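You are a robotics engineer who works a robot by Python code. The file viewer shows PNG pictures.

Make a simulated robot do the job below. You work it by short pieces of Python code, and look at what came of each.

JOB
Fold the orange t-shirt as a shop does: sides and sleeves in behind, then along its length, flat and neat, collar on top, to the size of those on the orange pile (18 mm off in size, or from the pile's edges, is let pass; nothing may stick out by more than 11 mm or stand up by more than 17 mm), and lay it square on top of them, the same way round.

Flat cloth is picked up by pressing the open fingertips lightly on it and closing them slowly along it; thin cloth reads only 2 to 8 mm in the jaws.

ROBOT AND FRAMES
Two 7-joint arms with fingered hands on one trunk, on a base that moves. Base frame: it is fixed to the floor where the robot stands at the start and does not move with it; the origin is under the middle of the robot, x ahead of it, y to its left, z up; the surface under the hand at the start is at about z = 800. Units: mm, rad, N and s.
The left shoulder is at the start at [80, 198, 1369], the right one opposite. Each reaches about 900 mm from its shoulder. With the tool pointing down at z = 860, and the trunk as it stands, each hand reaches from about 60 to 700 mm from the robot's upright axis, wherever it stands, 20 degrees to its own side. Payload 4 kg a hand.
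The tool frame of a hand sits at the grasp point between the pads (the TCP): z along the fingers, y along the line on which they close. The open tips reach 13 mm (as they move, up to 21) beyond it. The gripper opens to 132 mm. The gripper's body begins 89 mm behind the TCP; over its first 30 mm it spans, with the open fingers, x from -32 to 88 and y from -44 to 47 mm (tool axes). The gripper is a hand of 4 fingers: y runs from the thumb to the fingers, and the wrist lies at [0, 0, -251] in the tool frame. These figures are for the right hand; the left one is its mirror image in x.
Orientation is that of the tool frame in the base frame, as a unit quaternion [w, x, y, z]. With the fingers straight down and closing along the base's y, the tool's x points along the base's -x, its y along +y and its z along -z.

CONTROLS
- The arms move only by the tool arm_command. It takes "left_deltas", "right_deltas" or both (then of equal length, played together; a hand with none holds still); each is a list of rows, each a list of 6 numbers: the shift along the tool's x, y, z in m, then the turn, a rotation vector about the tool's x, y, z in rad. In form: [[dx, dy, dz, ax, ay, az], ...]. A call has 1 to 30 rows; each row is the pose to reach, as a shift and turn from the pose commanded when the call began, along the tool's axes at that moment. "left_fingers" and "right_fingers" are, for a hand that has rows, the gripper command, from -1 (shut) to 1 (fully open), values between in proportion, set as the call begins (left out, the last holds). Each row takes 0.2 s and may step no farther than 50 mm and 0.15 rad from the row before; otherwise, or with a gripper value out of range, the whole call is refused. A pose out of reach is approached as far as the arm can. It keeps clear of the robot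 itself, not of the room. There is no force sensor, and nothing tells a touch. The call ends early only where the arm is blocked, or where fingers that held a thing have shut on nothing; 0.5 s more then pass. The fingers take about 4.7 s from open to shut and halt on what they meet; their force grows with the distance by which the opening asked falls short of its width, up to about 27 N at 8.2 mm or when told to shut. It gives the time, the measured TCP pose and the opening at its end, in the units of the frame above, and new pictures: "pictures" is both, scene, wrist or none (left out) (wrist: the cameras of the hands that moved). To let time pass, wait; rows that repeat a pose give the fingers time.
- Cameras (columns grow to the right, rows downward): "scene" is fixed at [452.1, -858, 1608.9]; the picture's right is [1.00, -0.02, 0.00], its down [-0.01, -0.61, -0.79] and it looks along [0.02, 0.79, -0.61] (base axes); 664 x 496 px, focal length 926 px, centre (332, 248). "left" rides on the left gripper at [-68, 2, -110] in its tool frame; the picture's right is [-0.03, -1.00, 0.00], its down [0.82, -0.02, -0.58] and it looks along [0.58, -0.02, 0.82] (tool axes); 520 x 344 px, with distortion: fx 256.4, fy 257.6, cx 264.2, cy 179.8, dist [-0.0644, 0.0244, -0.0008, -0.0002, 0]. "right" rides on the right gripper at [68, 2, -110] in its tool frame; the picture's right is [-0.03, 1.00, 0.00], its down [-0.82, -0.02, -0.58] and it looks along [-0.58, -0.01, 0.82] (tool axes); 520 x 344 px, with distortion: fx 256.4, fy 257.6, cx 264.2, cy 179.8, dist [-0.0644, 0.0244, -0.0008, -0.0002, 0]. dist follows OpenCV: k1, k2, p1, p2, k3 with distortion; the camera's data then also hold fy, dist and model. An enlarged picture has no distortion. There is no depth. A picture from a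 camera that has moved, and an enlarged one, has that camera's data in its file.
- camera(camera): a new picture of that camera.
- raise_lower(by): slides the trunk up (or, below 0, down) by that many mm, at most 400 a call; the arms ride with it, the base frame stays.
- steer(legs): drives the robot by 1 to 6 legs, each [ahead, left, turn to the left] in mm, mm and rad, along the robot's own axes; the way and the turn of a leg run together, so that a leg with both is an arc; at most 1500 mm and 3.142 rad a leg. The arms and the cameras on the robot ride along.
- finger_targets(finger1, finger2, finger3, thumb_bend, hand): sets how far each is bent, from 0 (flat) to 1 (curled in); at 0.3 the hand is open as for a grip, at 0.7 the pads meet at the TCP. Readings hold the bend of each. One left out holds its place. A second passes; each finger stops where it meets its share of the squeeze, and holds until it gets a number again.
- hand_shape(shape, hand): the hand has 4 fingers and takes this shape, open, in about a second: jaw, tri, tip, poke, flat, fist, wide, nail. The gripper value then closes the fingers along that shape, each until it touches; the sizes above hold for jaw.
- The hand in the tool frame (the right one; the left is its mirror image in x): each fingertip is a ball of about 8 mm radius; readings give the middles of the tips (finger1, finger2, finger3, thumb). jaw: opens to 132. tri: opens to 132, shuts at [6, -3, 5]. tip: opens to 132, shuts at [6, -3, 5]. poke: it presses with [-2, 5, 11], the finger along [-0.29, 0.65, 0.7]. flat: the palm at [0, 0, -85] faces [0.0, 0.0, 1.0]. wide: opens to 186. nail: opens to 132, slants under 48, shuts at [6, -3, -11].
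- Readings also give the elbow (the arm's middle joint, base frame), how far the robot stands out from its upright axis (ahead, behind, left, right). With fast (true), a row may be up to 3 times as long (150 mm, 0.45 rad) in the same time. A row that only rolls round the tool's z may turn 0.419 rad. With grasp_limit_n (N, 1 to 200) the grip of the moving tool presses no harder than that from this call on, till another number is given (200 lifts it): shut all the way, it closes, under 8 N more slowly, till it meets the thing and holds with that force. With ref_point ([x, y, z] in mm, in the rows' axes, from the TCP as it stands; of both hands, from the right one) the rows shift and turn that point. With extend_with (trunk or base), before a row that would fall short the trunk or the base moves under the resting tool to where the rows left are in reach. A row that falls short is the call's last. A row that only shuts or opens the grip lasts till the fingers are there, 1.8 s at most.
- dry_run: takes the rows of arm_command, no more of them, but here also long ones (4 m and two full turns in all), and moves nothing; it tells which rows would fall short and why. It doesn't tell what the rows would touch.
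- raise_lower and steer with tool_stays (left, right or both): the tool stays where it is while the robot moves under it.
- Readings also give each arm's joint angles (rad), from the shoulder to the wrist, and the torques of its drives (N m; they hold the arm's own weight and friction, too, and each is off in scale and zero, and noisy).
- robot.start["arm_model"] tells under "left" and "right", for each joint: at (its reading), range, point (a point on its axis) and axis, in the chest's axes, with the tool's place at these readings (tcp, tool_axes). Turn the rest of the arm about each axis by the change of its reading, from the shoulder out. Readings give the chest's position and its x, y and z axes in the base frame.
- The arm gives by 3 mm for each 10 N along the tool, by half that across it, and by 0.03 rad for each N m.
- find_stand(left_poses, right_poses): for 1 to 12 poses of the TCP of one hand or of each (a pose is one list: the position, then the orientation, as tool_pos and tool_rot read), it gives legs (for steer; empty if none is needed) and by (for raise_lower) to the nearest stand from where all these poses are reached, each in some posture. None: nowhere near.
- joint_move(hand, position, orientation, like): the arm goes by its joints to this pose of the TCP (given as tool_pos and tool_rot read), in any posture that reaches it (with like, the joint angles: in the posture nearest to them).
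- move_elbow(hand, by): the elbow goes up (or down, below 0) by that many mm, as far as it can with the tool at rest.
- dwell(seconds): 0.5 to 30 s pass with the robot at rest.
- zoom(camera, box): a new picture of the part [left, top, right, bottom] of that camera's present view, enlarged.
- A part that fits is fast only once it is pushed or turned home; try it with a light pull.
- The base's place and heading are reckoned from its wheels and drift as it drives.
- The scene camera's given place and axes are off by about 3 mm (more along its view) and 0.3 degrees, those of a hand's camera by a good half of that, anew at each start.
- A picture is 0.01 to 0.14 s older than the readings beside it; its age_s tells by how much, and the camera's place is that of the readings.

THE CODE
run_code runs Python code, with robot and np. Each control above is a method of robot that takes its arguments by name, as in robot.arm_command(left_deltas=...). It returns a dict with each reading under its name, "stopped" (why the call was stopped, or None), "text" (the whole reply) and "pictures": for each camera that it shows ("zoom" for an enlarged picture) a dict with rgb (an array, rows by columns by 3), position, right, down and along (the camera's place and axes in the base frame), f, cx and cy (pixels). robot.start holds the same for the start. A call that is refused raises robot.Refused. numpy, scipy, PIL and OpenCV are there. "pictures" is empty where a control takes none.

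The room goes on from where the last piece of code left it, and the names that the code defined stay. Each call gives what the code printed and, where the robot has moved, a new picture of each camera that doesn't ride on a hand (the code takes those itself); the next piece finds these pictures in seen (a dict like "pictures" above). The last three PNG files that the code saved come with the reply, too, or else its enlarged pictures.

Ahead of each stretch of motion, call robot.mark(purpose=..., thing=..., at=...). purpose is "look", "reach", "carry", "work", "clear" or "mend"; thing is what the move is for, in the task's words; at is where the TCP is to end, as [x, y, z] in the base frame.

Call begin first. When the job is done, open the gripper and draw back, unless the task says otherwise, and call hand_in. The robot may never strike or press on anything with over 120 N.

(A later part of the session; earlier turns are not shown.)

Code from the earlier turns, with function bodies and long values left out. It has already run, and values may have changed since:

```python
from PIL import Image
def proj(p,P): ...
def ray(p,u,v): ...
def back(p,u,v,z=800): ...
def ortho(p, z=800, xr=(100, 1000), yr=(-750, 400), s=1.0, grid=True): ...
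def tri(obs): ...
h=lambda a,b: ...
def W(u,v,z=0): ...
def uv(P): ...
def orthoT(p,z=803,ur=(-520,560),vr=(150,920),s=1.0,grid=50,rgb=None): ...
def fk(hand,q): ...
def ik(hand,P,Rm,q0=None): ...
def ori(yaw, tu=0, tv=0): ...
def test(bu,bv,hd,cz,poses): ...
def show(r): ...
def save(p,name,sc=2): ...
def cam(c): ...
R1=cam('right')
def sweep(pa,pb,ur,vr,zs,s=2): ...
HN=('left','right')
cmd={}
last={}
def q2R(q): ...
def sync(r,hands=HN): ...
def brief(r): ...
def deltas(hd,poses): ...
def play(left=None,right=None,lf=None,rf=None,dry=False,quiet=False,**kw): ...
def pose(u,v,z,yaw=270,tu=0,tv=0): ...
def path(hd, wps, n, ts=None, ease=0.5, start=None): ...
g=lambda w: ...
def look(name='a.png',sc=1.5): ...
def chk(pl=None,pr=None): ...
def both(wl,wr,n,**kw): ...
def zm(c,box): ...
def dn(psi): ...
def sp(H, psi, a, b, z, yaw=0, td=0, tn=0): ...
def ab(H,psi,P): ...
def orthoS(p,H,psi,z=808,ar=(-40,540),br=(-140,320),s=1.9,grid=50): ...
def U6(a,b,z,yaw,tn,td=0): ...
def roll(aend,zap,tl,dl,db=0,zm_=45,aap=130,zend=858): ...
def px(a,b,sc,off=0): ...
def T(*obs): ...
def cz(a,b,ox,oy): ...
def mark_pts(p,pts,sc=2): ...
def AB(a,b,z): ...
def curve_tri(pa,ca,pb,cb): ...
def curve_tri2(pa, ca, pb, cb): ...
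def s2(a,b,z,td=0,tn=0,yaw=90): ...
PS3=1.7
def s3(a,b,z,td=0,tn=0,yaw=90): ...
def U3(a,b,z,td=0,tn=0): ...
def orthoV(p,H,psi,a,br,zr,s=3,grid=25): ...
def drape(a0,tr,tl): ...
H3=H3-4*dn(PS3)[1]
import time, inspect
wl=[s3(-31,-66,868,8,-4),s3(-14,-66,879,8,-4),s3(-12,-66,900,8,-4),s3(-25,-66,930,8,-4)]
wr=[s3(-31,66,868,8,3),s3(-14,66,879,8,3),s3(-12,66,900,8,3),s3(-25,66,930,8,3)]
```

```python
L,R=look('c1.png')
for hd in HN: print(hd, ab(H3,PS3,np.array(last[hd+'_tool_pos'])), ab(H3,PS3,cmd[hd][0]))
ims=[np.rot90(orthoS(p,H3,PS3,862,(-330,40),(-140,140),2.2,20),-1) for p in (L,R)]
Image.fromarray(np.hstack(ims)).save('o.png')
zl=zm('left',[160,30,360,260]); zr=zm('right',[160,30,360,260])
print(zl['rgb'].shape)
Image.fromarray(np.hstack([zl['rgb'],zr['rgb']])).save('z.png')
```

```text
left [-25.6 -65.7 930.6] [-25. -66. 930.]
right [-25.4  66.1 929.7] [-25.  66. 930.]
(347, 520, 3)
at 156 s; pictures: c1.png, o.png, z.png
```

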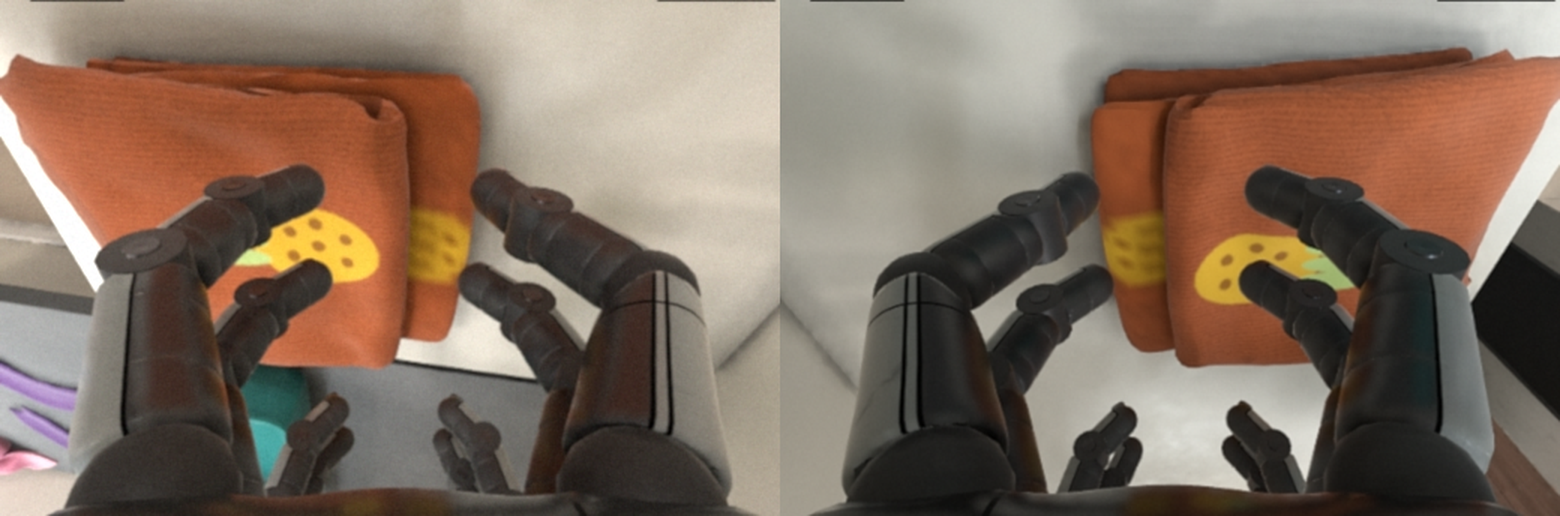

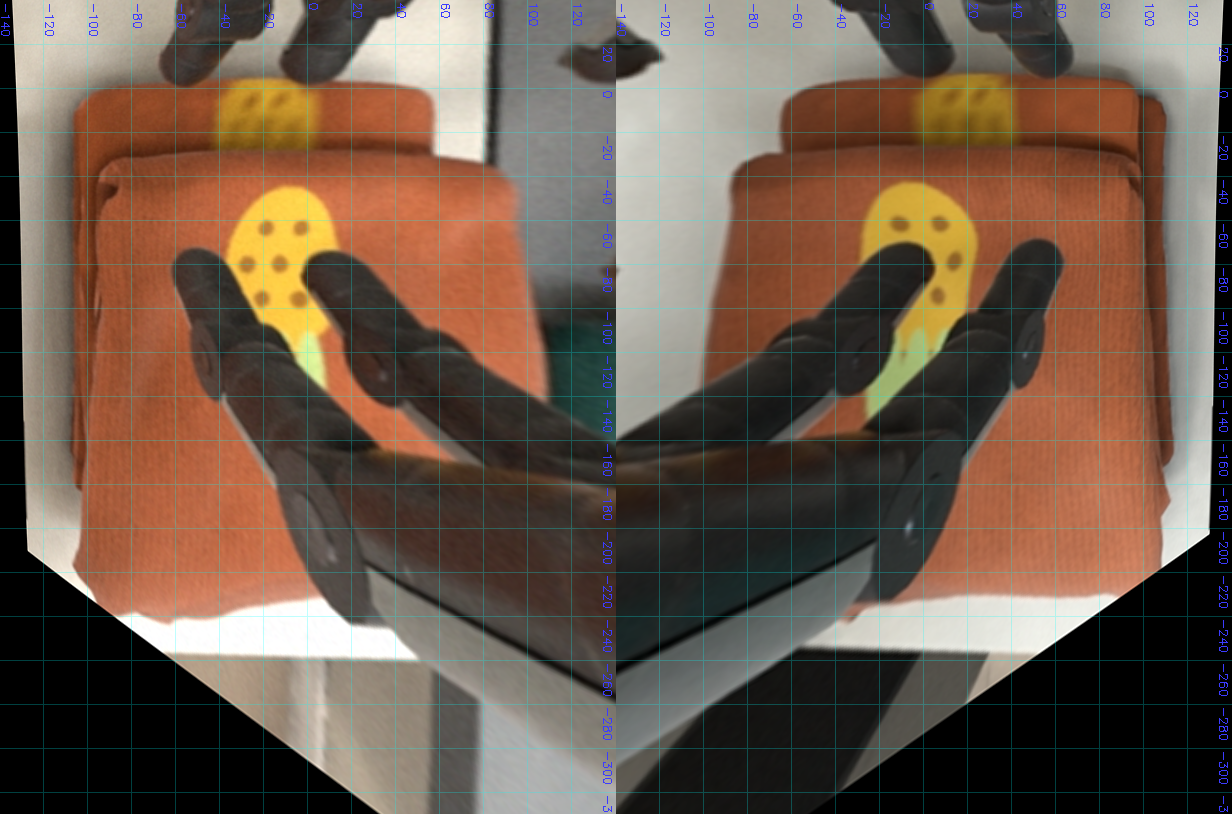

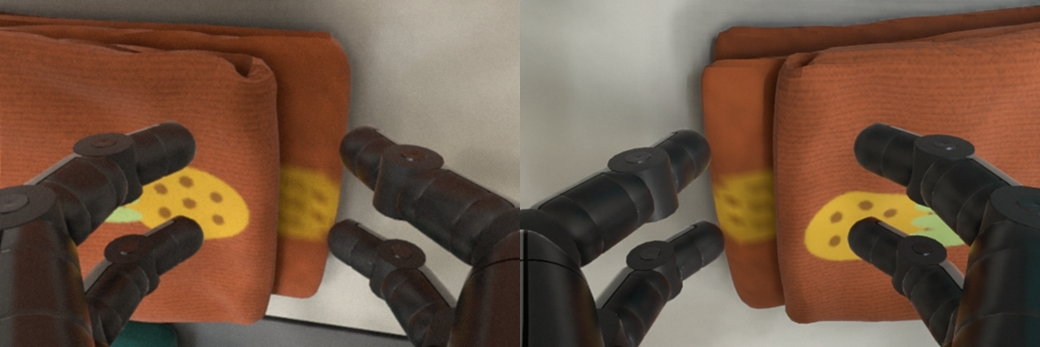

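```python
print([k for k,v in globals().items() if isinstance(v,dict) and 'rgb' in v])
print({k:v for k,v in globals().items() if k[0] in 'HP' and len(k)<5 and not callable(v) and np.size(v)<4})
S0=robot.start['pictures']['scene']
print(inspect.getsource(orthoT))
save(S0,'s0.png',2)
im=np.rot90(orthoS(R1,H3,PS3,837,(-290,40),(-140,140),2.6,20),-1); Image.fromarray(im).save('o.png')
```

```text
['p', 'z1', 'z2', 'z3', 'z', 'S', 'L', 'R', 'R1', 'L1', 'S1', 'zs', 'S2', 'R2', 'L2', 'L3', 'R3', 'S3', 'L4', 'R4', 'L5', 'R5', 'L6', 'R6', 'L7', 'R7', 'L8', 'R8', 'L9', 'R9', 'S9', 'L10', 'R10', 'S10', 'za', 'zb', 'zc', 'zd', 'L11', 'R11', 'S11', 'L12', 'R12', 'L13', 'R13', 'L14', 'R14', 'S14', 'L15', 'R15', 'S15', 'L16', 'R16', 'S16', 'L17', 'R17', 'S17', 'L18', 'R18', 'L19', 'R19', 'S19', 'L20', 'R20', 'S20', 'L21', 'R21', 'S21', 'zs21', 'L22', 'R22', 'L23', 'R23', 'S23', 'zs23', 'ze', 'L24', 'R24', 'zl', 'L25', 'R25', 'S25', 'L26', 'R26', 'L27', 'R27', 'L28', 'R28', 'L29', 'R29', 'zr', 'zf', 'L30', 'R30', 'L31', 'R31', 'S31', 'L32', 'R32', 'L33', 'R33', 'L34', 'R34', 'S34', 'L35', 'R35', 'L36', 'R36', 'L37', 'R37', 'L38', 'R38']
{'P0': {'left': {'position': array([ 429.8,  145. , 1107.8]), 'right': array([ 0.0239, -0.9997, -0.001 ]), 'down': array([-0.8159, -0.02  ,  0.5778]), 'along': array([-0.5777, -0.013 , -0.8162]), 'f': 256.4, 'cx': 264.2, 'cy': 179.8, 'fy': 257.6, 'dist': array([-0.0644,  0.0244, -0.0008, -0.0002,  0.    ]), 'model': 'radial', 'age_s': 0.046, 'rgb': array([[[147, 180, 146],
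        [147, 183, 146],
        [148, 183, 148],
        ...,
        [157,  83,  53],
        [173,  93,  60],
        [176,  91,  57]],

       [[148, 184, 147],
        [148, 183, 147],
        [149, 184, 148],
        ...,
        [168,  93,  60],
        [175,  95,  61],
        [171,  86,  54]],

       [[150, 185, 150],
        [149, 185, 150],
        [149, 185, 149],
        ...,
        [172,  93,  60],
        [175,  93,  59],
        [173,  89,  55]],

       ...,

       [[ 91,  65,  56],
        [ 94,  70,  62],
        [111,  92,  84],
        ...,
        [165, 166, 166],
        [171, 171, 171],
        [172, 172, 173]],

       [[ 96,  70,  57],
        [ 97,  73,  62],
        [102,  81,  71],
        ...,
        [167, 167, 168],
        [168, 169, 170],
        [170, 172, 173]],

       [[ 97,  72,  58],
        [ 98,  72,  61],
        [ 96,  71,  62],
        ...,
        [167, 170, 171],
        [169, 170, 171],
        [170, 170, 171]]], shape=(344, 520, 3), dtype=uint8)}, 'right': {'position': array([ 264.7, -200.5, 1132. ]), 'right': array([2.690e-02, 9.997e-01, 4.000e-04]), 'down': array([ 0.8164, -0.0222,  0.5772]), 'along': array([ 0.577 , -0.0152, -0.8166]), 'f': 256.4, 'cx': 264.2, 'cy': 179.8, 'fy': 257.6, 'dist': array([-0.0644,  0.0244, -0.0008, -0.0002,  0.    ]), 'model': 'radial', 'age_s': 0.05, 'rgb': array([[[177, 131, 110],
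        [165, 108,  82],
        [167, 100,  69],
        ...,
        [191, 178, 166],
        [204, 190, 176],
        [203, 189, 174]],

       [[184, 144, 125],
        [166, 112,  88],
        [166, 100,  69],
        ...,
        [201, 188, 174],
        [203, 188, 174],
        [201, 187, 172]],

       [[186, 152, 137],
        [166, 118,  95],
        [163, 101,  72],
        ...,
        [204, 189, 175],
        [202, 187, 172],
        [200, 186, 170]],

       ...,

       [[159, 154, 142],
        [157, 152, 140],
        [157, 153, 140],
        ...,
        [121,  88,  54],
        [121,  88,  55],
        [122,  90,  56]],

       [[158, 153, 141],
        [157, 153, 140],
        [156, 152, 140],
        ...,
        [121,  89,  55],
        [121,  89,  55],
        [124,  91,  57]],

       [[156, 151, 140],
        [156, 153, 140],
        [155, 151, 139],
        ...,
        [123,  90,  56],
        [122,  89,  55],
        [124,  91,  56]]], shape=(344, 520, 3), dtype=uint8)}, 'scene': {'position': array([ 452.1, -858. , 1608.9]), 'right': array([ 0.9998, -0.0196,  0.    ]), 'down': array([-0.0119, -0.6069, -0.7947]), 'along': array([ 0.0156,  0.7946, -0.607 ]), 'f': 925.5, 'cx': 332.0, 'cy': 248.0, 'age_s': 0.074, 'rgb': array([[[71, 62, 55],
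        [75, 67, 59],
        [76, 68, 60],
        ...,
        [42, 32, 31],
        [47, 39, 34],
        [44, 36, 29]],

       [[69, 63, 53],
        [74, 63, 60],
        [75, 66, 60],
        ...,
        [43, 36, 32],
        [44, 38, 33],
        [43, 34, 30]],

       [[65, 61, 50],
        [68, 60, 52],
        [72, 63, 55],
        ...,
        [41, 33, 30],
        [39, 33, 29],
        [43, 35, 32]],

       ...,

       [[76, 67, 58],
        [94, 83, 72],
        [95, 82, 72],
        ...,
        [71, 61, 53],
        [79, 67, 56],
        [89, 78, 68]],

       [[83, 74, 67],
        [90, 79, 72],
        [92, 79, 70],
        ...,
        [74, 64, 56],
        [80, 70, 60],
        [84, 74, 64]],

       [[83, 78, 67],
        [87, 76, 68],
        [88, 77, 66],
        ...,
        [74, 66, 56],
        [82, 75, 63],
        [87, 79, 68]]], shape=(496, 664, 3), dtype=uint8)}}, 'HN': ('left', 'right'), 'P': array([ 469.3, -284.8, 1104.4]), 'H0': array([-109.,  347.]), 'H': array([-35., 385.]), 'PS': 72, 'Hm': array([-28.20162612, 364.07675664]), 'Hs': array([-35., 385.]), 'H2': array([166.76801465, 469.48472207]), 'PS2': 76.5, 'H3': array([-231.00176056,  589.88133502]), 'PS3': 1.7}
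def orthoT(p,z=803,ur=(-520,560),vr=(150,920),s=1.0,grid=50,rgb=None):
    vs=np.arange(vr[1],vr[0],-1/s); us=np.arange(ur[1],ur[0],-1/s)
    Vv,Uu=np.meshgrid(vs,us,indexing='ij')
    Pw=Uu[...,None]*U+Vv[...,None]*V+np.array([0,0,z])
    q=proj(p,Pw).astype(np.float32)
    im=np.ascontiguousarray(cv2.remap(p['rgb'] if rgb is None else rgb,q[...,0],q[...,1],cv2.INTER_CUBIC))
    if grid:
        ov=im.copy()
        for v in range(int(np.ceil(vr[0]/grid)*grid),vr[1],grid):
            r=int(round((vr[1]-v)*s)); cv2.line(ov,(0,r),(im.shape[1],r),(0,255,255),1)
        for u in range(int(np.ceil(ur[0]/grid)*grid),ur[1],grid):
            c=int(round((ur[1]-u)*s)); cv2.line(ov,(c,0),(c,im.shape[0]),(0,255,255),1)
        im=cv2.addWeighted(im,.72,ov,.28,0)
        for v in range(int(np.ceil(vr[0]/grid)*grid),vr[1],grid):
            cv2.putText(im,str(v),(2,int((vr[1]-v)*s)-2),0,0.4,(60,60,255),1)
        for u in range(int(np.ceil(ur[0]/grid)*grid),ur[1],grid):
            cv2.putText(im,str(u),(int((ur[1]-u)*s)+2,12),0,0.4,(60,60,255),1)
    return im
at 156 s; pictures: s0.png, o.png
```

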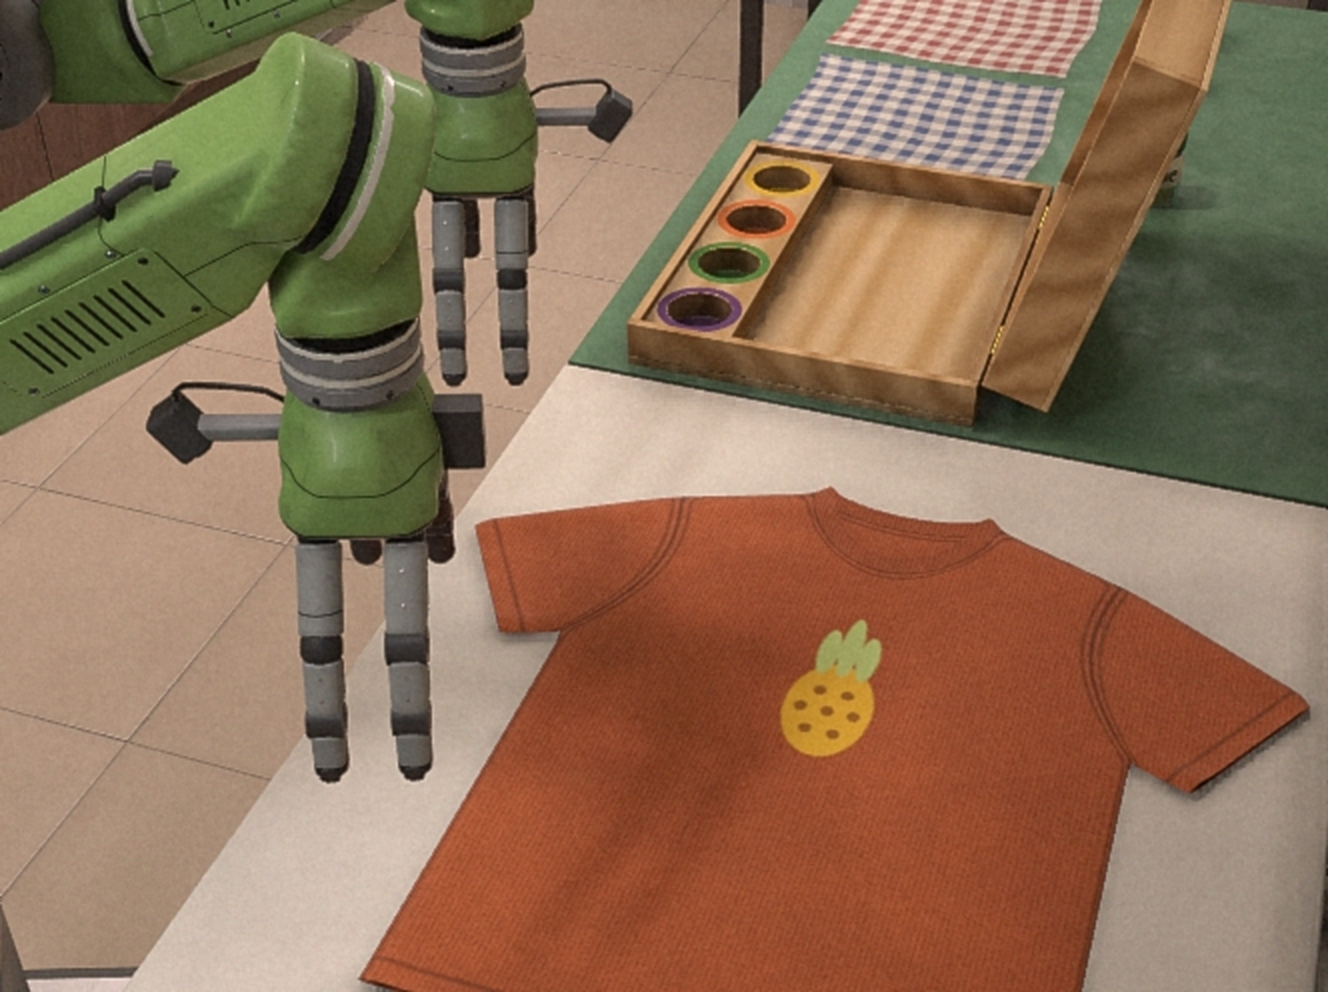

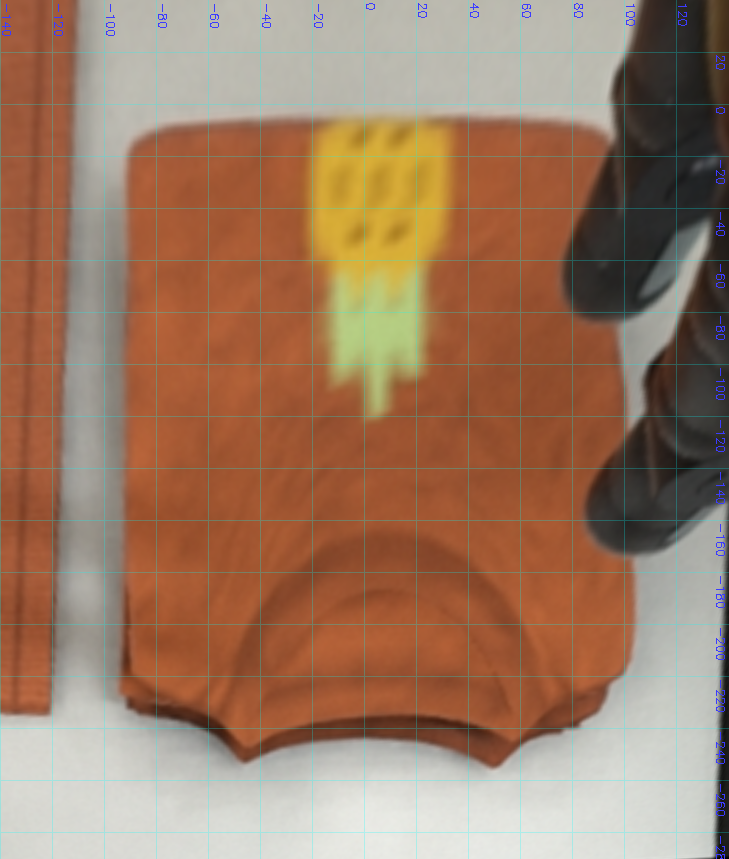

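```python
def B0(x,y,z=803): return uv(back(S0,*px(x,y,2),z))[:2]
N1,N2=B0(831,487),B0(991,519); Nm=(N1+N2)/2
e=(N2-N1)/np.linalg.norm(N2-N1); 
hemc=B0(360,979); arm=B0(558,632); d=(hemc-arm)/np.linalg.norm(hemc-arm)
d2=B0(1079,990)-B0(1129,766); d2/=np.linalg.norm(d2); dm=(d+d2)/np.linalg.norm(d+d2)
print(e@dm, np.linalg.norm(N2-N1))
for n,pt in dict(hem=(360,979),pine_bottom=(816,756),dotL=(804,727),dotR=(832,734),leaf=(863,620),backneck=(905,516),frontneck=(895,579),shL=(690,497),shR=(1112,584),sh95L=(790,494),sh95R=(1035,548)).items():
    q=B0(*pt)-Nm; print(n, round(q@dm,1), round(q@e,1))
```

```text
-0.006648288399319396 116.47900076741399
hem 505.5 -185.9
pine_bottom 265.2 1.8
dotL 243.5 -11.6
dotR 243.8 6.3
leaf 134.3 -1.3
backneck 16.2 -0.0
frontneck 86.3 9.1
shL 45.1 -150.9
shR 43.3 149.1
sh95L 18.1 -84.0
sh95R 21.9 93.2
at 156 s; pictures: none, as the robot has not moved
```

```python
robot.mark(purpose='reach',thing='fold of the orange t-shirt',at=s3(-47,-66,859,6.5,-4)[0].round().tolist())
wl=[s3(-46,-66,888,6.5,-4),s3(-47.5,-66,859,6.5,-4)]
wr=[s3(-44,66,888,6.5,3),s3(-45.5,66,859,6.5,3)]
r=both(wl,wr,8,ts=[4,8],ease=0.6,lf=g(52),rf=g(52))
L,R=look('c2.png')
for hd in HN: print(hd, ab(H3,PS3,np.array(last[hd+'_tool_pos'])), ab(H3,PS3,cmd[hd][0]))
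```

```text
t 157.9 stopped None chest [65.6, -36.8, 1387.0]
left uvz [-166.9  540.6  859.8] err [-0.4  0.1  0.8] rot [ 0.001 -0.003 -0.001] w 52.6 tips [[-18.0, 34.0, 4.8], [18.8, 34.3, 4.4], [17.9, -34.1, 4.9], [-18.9, -33.8, 5.9]] 
   q [-0.297, 0.01, 0.731, 0.916, 2.562, 2.087, 0.026] tq [0.32, 11.53, 11.39, 5.71, 0.17, 0.02, 0.0]
right uvz [-298.7  547.   859.8] err [-0.4  0.6  0.8] rot [0.004 0.    0.002] w 52.1 tips [[17.5, 34.2, 5.5], [-17.8, 34.4, 5.3], [-18.3, -34.2, 5.5], [18.4, -33.1, 4.6]] 
   q [-0.229, 0.389, 0.384, 0.831, 2.429, 2.14, -0.937] tq [-0.1, 15.16, 11.11, 6.04, 0.08, -0.11, 0.06]
left [-47.4 -65.6 859.8] [-47.5 -66.  859. ]
right [-44.9  66.4 859.8] [-45.5  66.  859. ]
at 158 s; pictures: scene, c2.png
```

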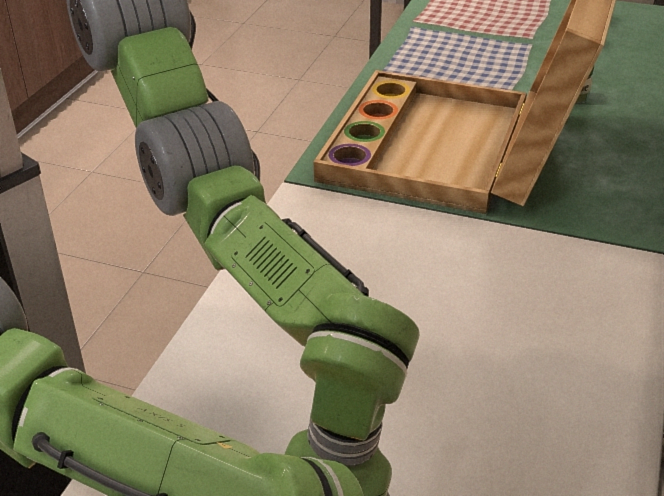

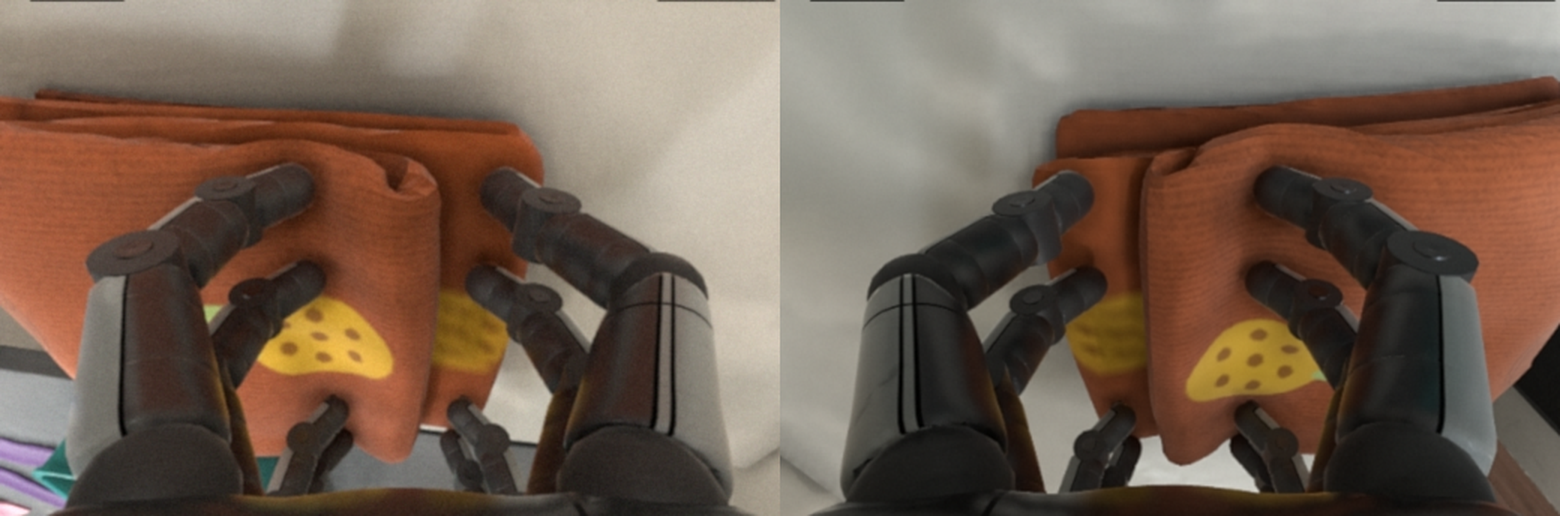

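```python
zl=zm('left',[170,90,370,320]); zr=zm('right',[150,90,350,320])
Image.fromarray(np.hstack([zl['rgb'],zr['rgb']])).resize((1872,625),Image.LANCZOS).save('z.png')
def T(l,r): 
    X,res=tri([(L,px(*l,1.5)),(R,px(*r,1.5,520))]); return ab(H3,PS3,X),res
print('pine bottom',T((391,374),(1187,392)))
print('dots',T((356,333),(1224,381)),T((354,358),(1226,353)))
print('mid row',T((315,314),(1258,380)),T((319,336),(1256,362)),T((324,357),(1260,338)))
```

```text
pine bottom (array([-47.2,  -6. , 866.4]), array([1., 1.]))
dots (array([-65.4, -16.6, 855.4]), array([0.5, 0.5])) (array([-66.6,   2.4, 853.9]), array([0.5, 0.5]))
mid row (array([-83.7, -22.8, 852.7]), array([0.8, 0.8])) (array([-82.4,  -8.9, 852.5]), array([0.4, 0.4])) (array([-82.4,   7.5, 851.6]), array([0.1, 0.1]))
at 158 s; pictures: z.png
```

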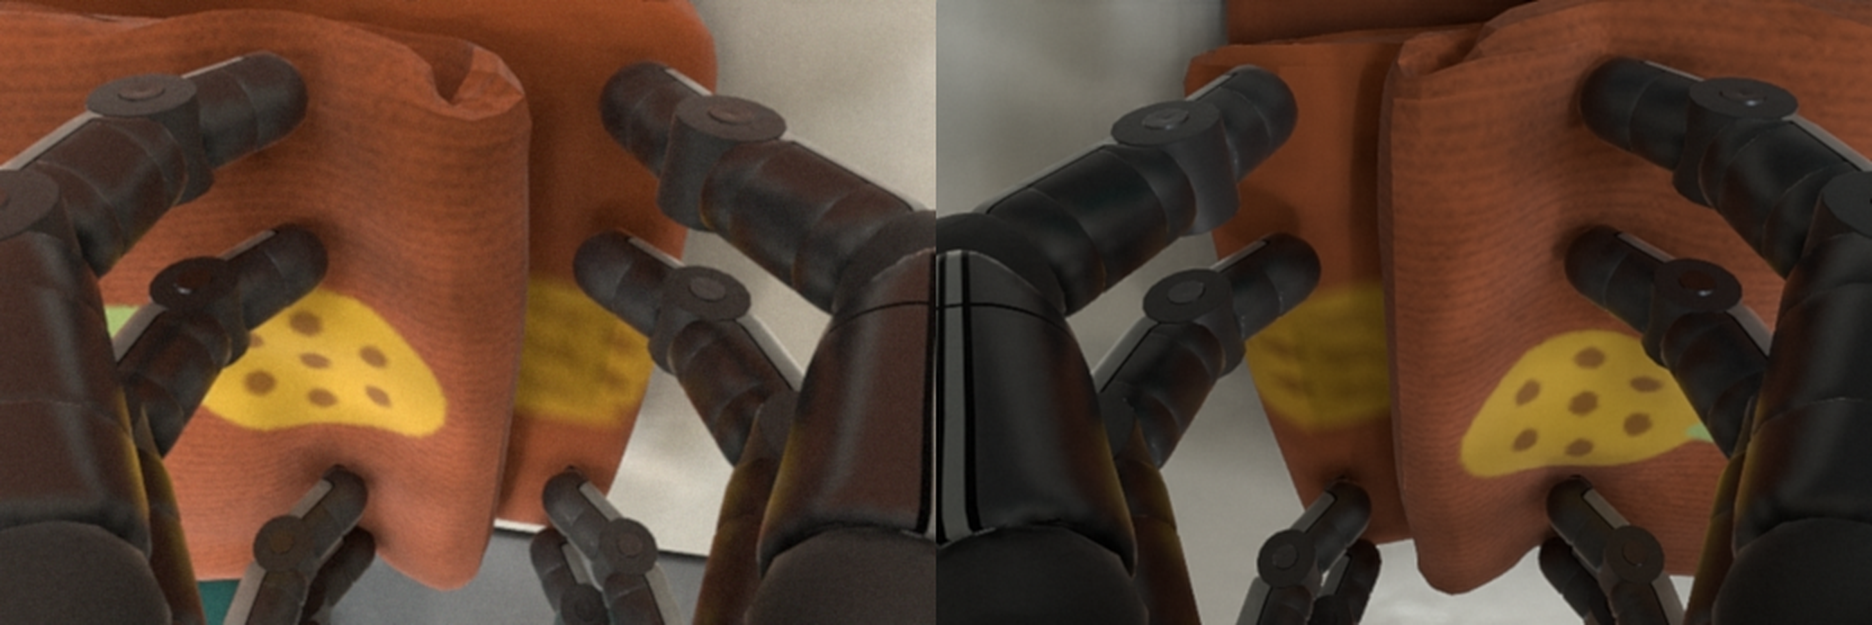

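```python
robot.mark(purpose='reach',thing='fold of the orange t-shirt',at=s3(-47.5,-66,856,3,-4)[0].round().tolist())
r=both([s3(-47.8,-66,856,3,-4)],[s3(-45.8,66,856,3,3)],2)
L,R=look('c3.png')
for hd in HN: print(hd, ab(H3,PS3,np.array(last[hd+'_tool_pos'])), ab(H3,PS3,cmd[hd][0]))
```

```text
t 158.8 stopped None chest [64.0, -35.4, 1387.1]
left uvz [-167.   539.9  860. ] err [-0.6 -0.3  4. ] rot [ 0.006  0.003 -0.002] w 51.0 tips [[-18.0, 34.0, 4.8], [18.8, 34.3, 4.4], [17.9, -34.1, 4.9], [-18.4, -33.6, 6.7]] 
   q [-0.321, -0.024, 0.737, 0.958, 2.539, 2.053, 0.065] tq [0.66, 9.27, 9.31, 4.33, -0.15, -0.25, -0.06]
right uvz [-298.8  546.8  860.1] err [-0.5  0.7  4.1] rot [ 0.003  0.    -0.003] w 52.4 tips [[17.5, 34.2, 5.5], [-17.8, 34.4, 5.3], [-18.3, -34.2, 5.5], [17.6, -33.9, 5.5]] 
   q [-0.222, 0.326, 0.403, 0.908, 2.463, 2.103, -0.918] tq [-0.94, 10.94, 8.4, 4.41, 0.17, -0.24, 0.0]
left [-48.1 -65.4 860. ] [-47.8 -66.  856. ]
right [-45.1  66.5 860.1] [-45.8  66.  856. ]
at 159 s; pictures: scene, c3.png
```

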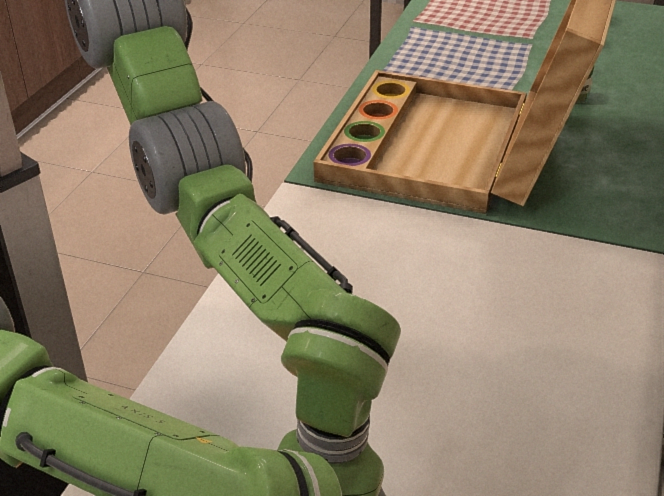

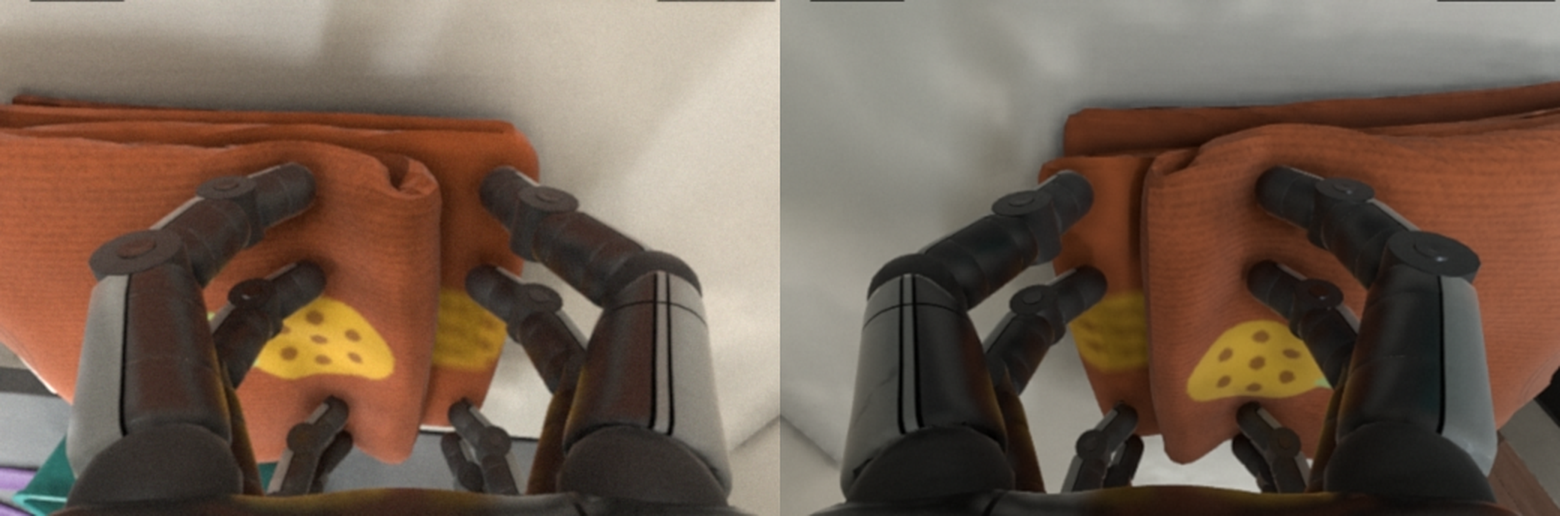

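```python
robot.mark(purpose='work',thing='fold of the orange t-shirt (grip it at the new line)',at=s3(-71,-66,859.5,3,-4)[0].round().tolist())
pl=path('left',[s3(-70.8,-66,859.5,3,-4)],9,ease=0); pr=path('right',[s3(-68.8,66,859.5,3,3)],9,ease=0)
pl+= [pl[-1]]*2; pr+=[pr[-1]]*2
ok,t=chk(pl,pr); print(ok,t)
if ok: r=play(pl,pr,lf=-1,rf=-1,grasp_limit_n=12)
L,R=look('c4.png')
for hd in HN: print(hd, ab(H3,PS3,np.array(last[hd+'_tool_pos'])), ab(H3,PS3,cmd[hd][0]))
zl=zm('left',[170,90,370,320]); zr=zm('right',[150,90,350,320])
Image.fromarray(np.hstack([zl['rgb'],zr['rgb']])).resize((1872,625),Image.LANCZOS).save('z.png')
```

```text
True 
t 161.9 stopped None chest [65.1, -36.0, 1386.9]
left uvz [-167.8  519.   862.5] err [-0.7  1.8  3. ] rot [-0.001  0.003 -0.002] w 0.0 tips [[-18.4, 15.3, 4.9], [17.3, 9.9, 5.4], [18.7, -10.4, 5.6], [-18.4, -4.3, 6.8]] 
   q [-0.358, -0.101, 0.773, 1.026, 2.524, 2.075, 0.089] tq [-0.14, 7.73, 9.19, 4.48, 0.32, 0.39, -0.03]
right uvz [-299.9  524.4  863.1] err [-0.9  1.3  3.6] rot [-0.001 -0.001 -0.003] w 4.8 tips [[18.0, 12.0, 5.1], [-18.0, 11.0, 6.1], [-17.6, -11.0, 5.9], [18.0, -10.5, 4.9]] 
   q [-0.211, 0.204, 0.478, 1.005, 2.423, 2.173, -0.969] tq [-0.09, 9.45, 8.35, 4.68, -0.02, 0.08, -0.02]
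left [-69.  -65.3 862.5] [-70.8 -66.  859.5]
right [-67.5  67.  863.1] [-68.8  66.  859.5]
at 163 s; pictures: scene, c4.png, z.png
```

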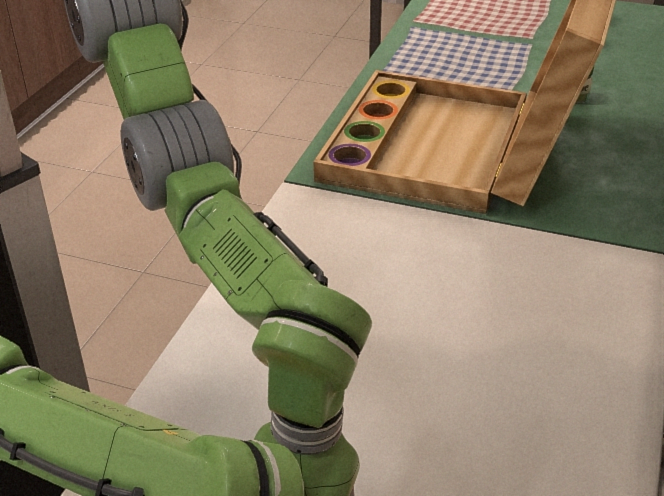

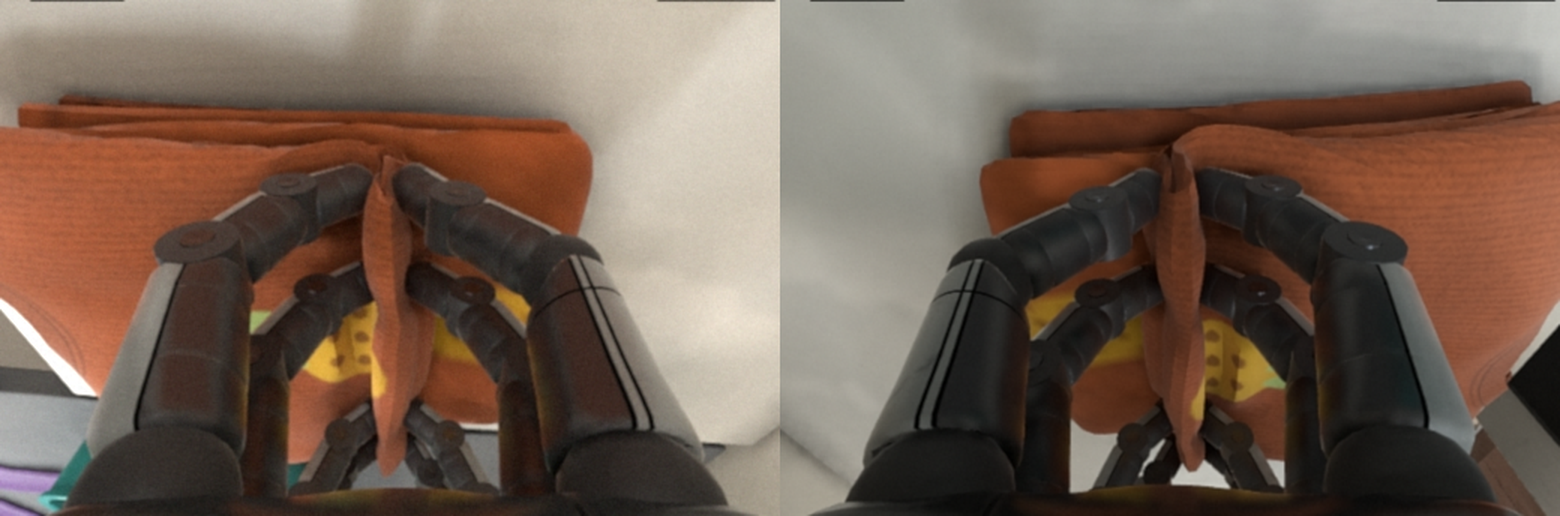

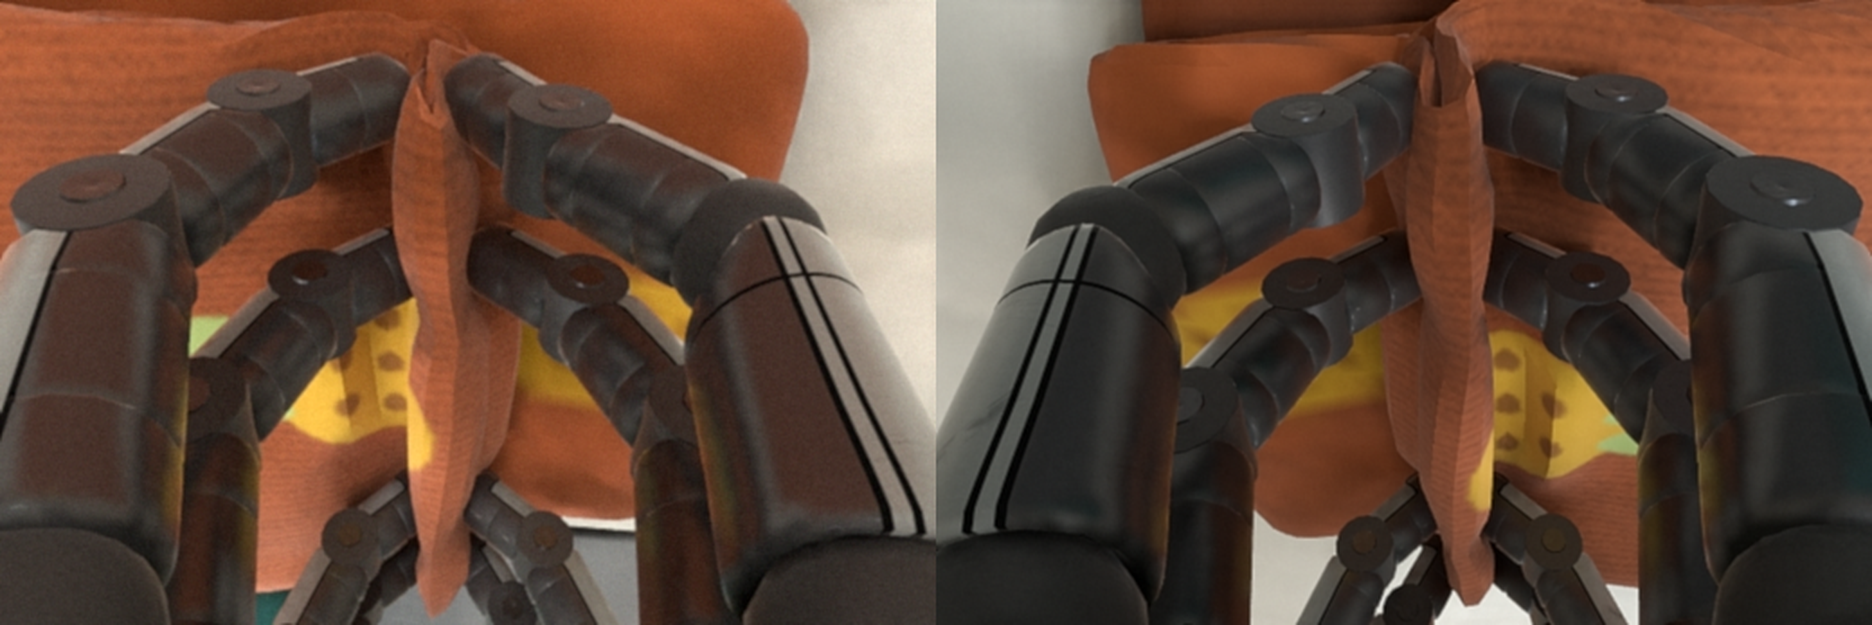

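```python
def TZ(l,r,sc=1.8):
    X,res=tri([(zl,px(*l,sc)),(zr,px(*r,sc,520))]); return ab(H3,PS3,X),res
print('pine bottom',TZ((422,469),(1478,509)))
print('mid dots',TZ((391,359),(1510,441)),TZ((392,400),(1511,370)))
print('top dots',TZ((349,404),(1553,362)))
print('right corner',TZ((435,617),(1437,106)))
print('left corner',TZ((432,121),(1466,604)))
za=zm('left',[230,190,310,320]); zb=zm('right',[230,190,310,320])
Image.fromarray(np.hstack([za['rgb'],zb['rgb']])).resize((1872,625),Image.LANCZOS).save('z2.png')
```

```text
pine bottom (array([-73.2,  -7.8, 881.8]), array([1., 1.]))
mid dots (array([-83.4, -15.8, 857.8]), array([0.3, 0.3])) (array([-84.2,   6.9, 852.4]), array([0.8, 0.8]))
top dots (array([-95.4,   9.1, 852.6]), array([1.2, 1.2]))
right corner (array([-68.9,  92.8, 871.8]), array([2.7, 2.7]))
left corner (array([-71.4, -86.9, 868.7]), array([1.7, 1.7]))
at 164 s; pictures: z2.png
```

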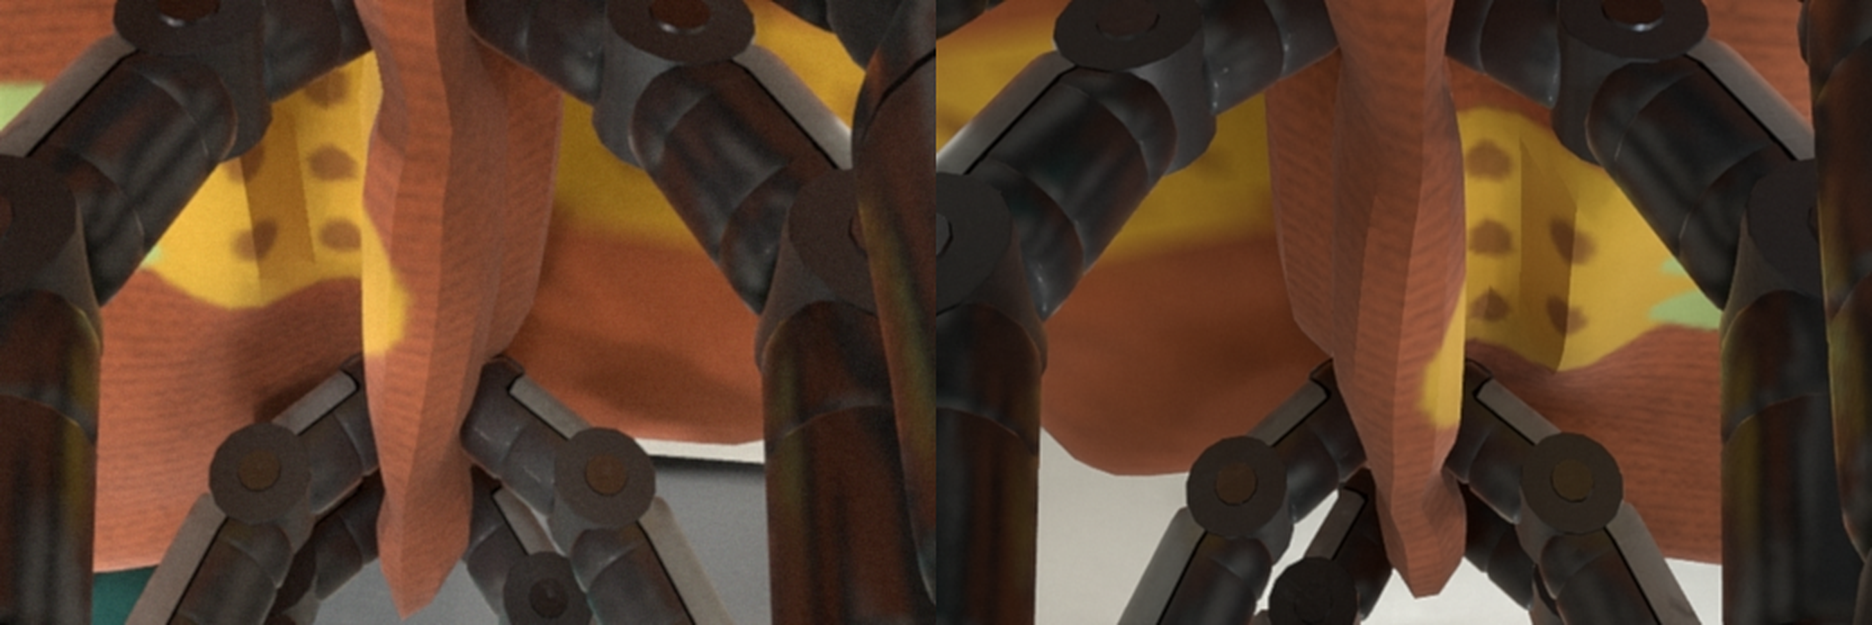

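```python
robot.mark(purpose='work',thing='orange t-shirt (draw the fold forward, taut)',at=s3(-42,-66,863,8,-4)[0].round().tolist())
wl=[s3(-67,-66,880,4,-4),s3(-53,-66,881,6,-4),s3(-42,-66,864,8,-4)]
wr=[s3(-66,66,880,4,3),s3(-52.5,66,881,6,3),s3(-42,66,864,8,3)]
r=both(wl,wr,9,ts=[3,6,9],ease=0.4)
L,R=look('c5.png')
for hd in HN: print(hd, ab(H3,PS3,np.array(last[hd+'_tool_pos'])), ab(H3,PS3,cmd[hd][0]))
zl=zm('left',[170,90,370,320]); zr=zm('right',[150,90,350,320])
Image.fromarray(np.hstack([zl['rgb'],zr['rgb']])).resize((1872,625),Image.LANCZOS).save('z.png')
```

```text
t 165.8 stopped None chest [65.5, -36.8, 1387.0]
left uvz [-166.5  545.5  864.5] err [-0.2 -0.4  0.5] rot [-0.003  0.    -0.002] w 0.0 tips [[-18.4, 15.2, 6.7], [17.3, 9.9, 5.4], [18.1, -9.4, 5.8], [-18.4, -4.3, 6.8]] 
   q [-0.283, 0.044, 0.726, 0.89, 2.555, 2.121, -0.003] tq [0.99, 11.57, 11.91, 6.44, -0.01, -0.05, -0.01]
right uvz [-298.8  550.4  865.6] err [-0.6  0.5  1.6] rot [-0.005  0.    -0.005] w 5.5 tips [[18.5, 12.4, 5.0], [-17.8, 10.9, 3.9], [-18.2, -8.1, 4.8], [18.1, -9.5, 4.8]] 
   q [-0.232, 0.426, 0.374, 0.798, 2.412, 2.164, -0.942] tq [-0.28, 15.1, 11.35, 6.5, 0.03, -0.24, 0.05]
left [-42.4 -65.8 864.5] [-42. -66. 864.]
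right [-41.5  66.6 865.6] [-42.  66. 864.]
at 166 s; pictures: scene, c5.png, z.png
```

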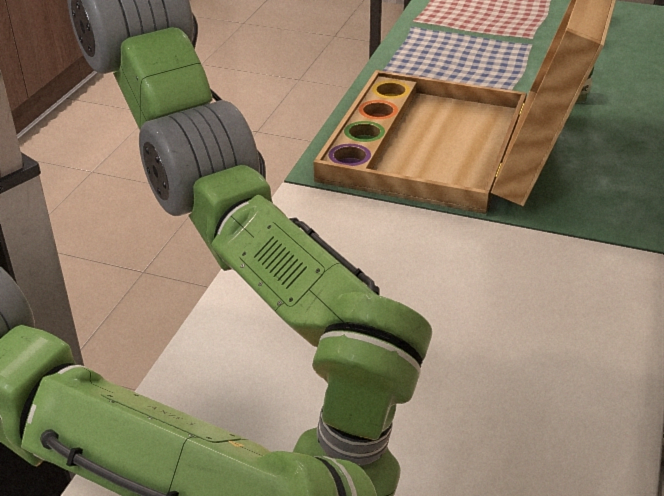

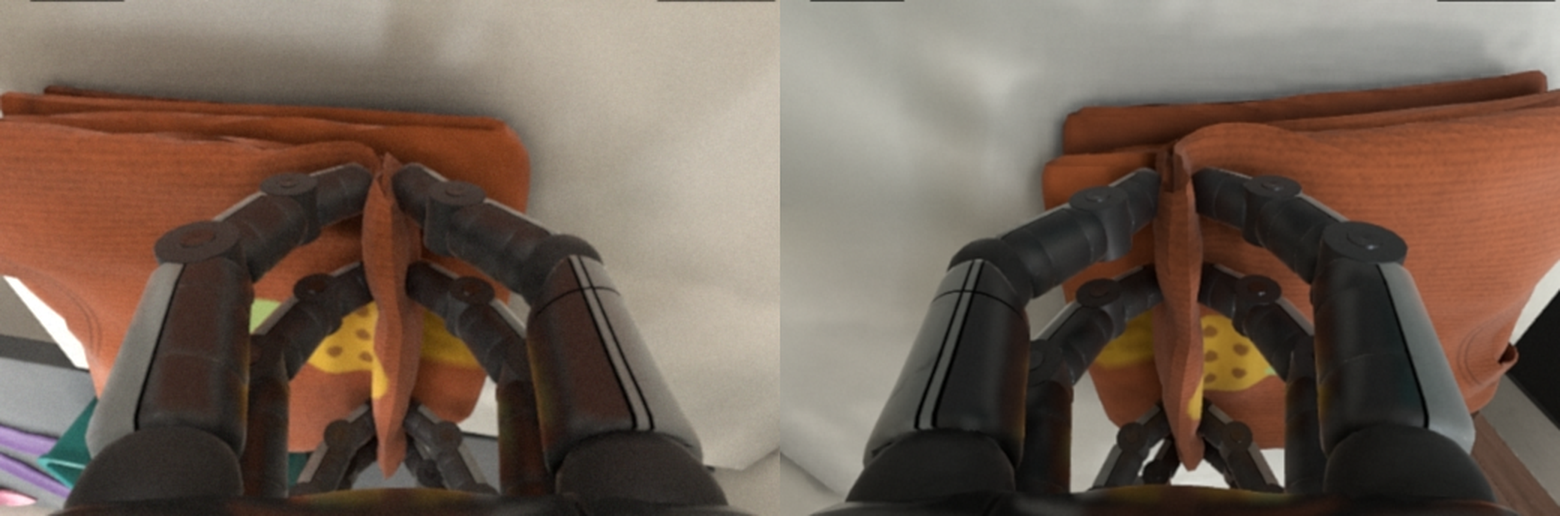

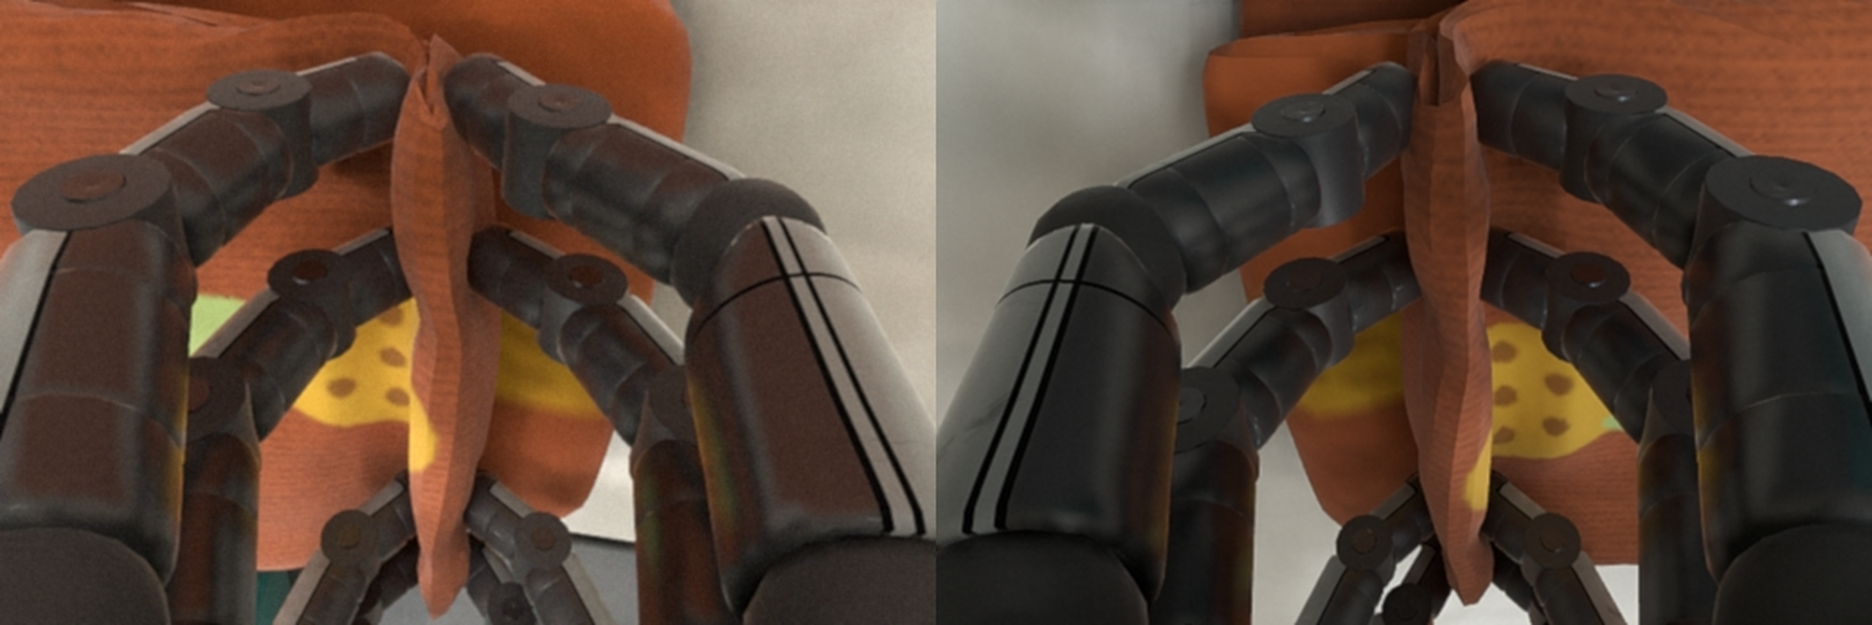

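```python
zl=zm('left',[0,40,130,300]); zr=zm('right',[390,30,520,290])
print(zl['rgb'].shape)
za=zm('left',[0,160,130,290]); zb=zm('right',[400,170,520,290])
Image.fromarray(np.vstack([np.hstack([zl['rgb'],zr['rgb']]),np.hstack([za['rgb'],zb['rgb']])])).resize((1768,1180),Image.LANCZOS).save('z.png')
```

```text
(347, 520, 3)
at 166 s; pictures: z.png
```

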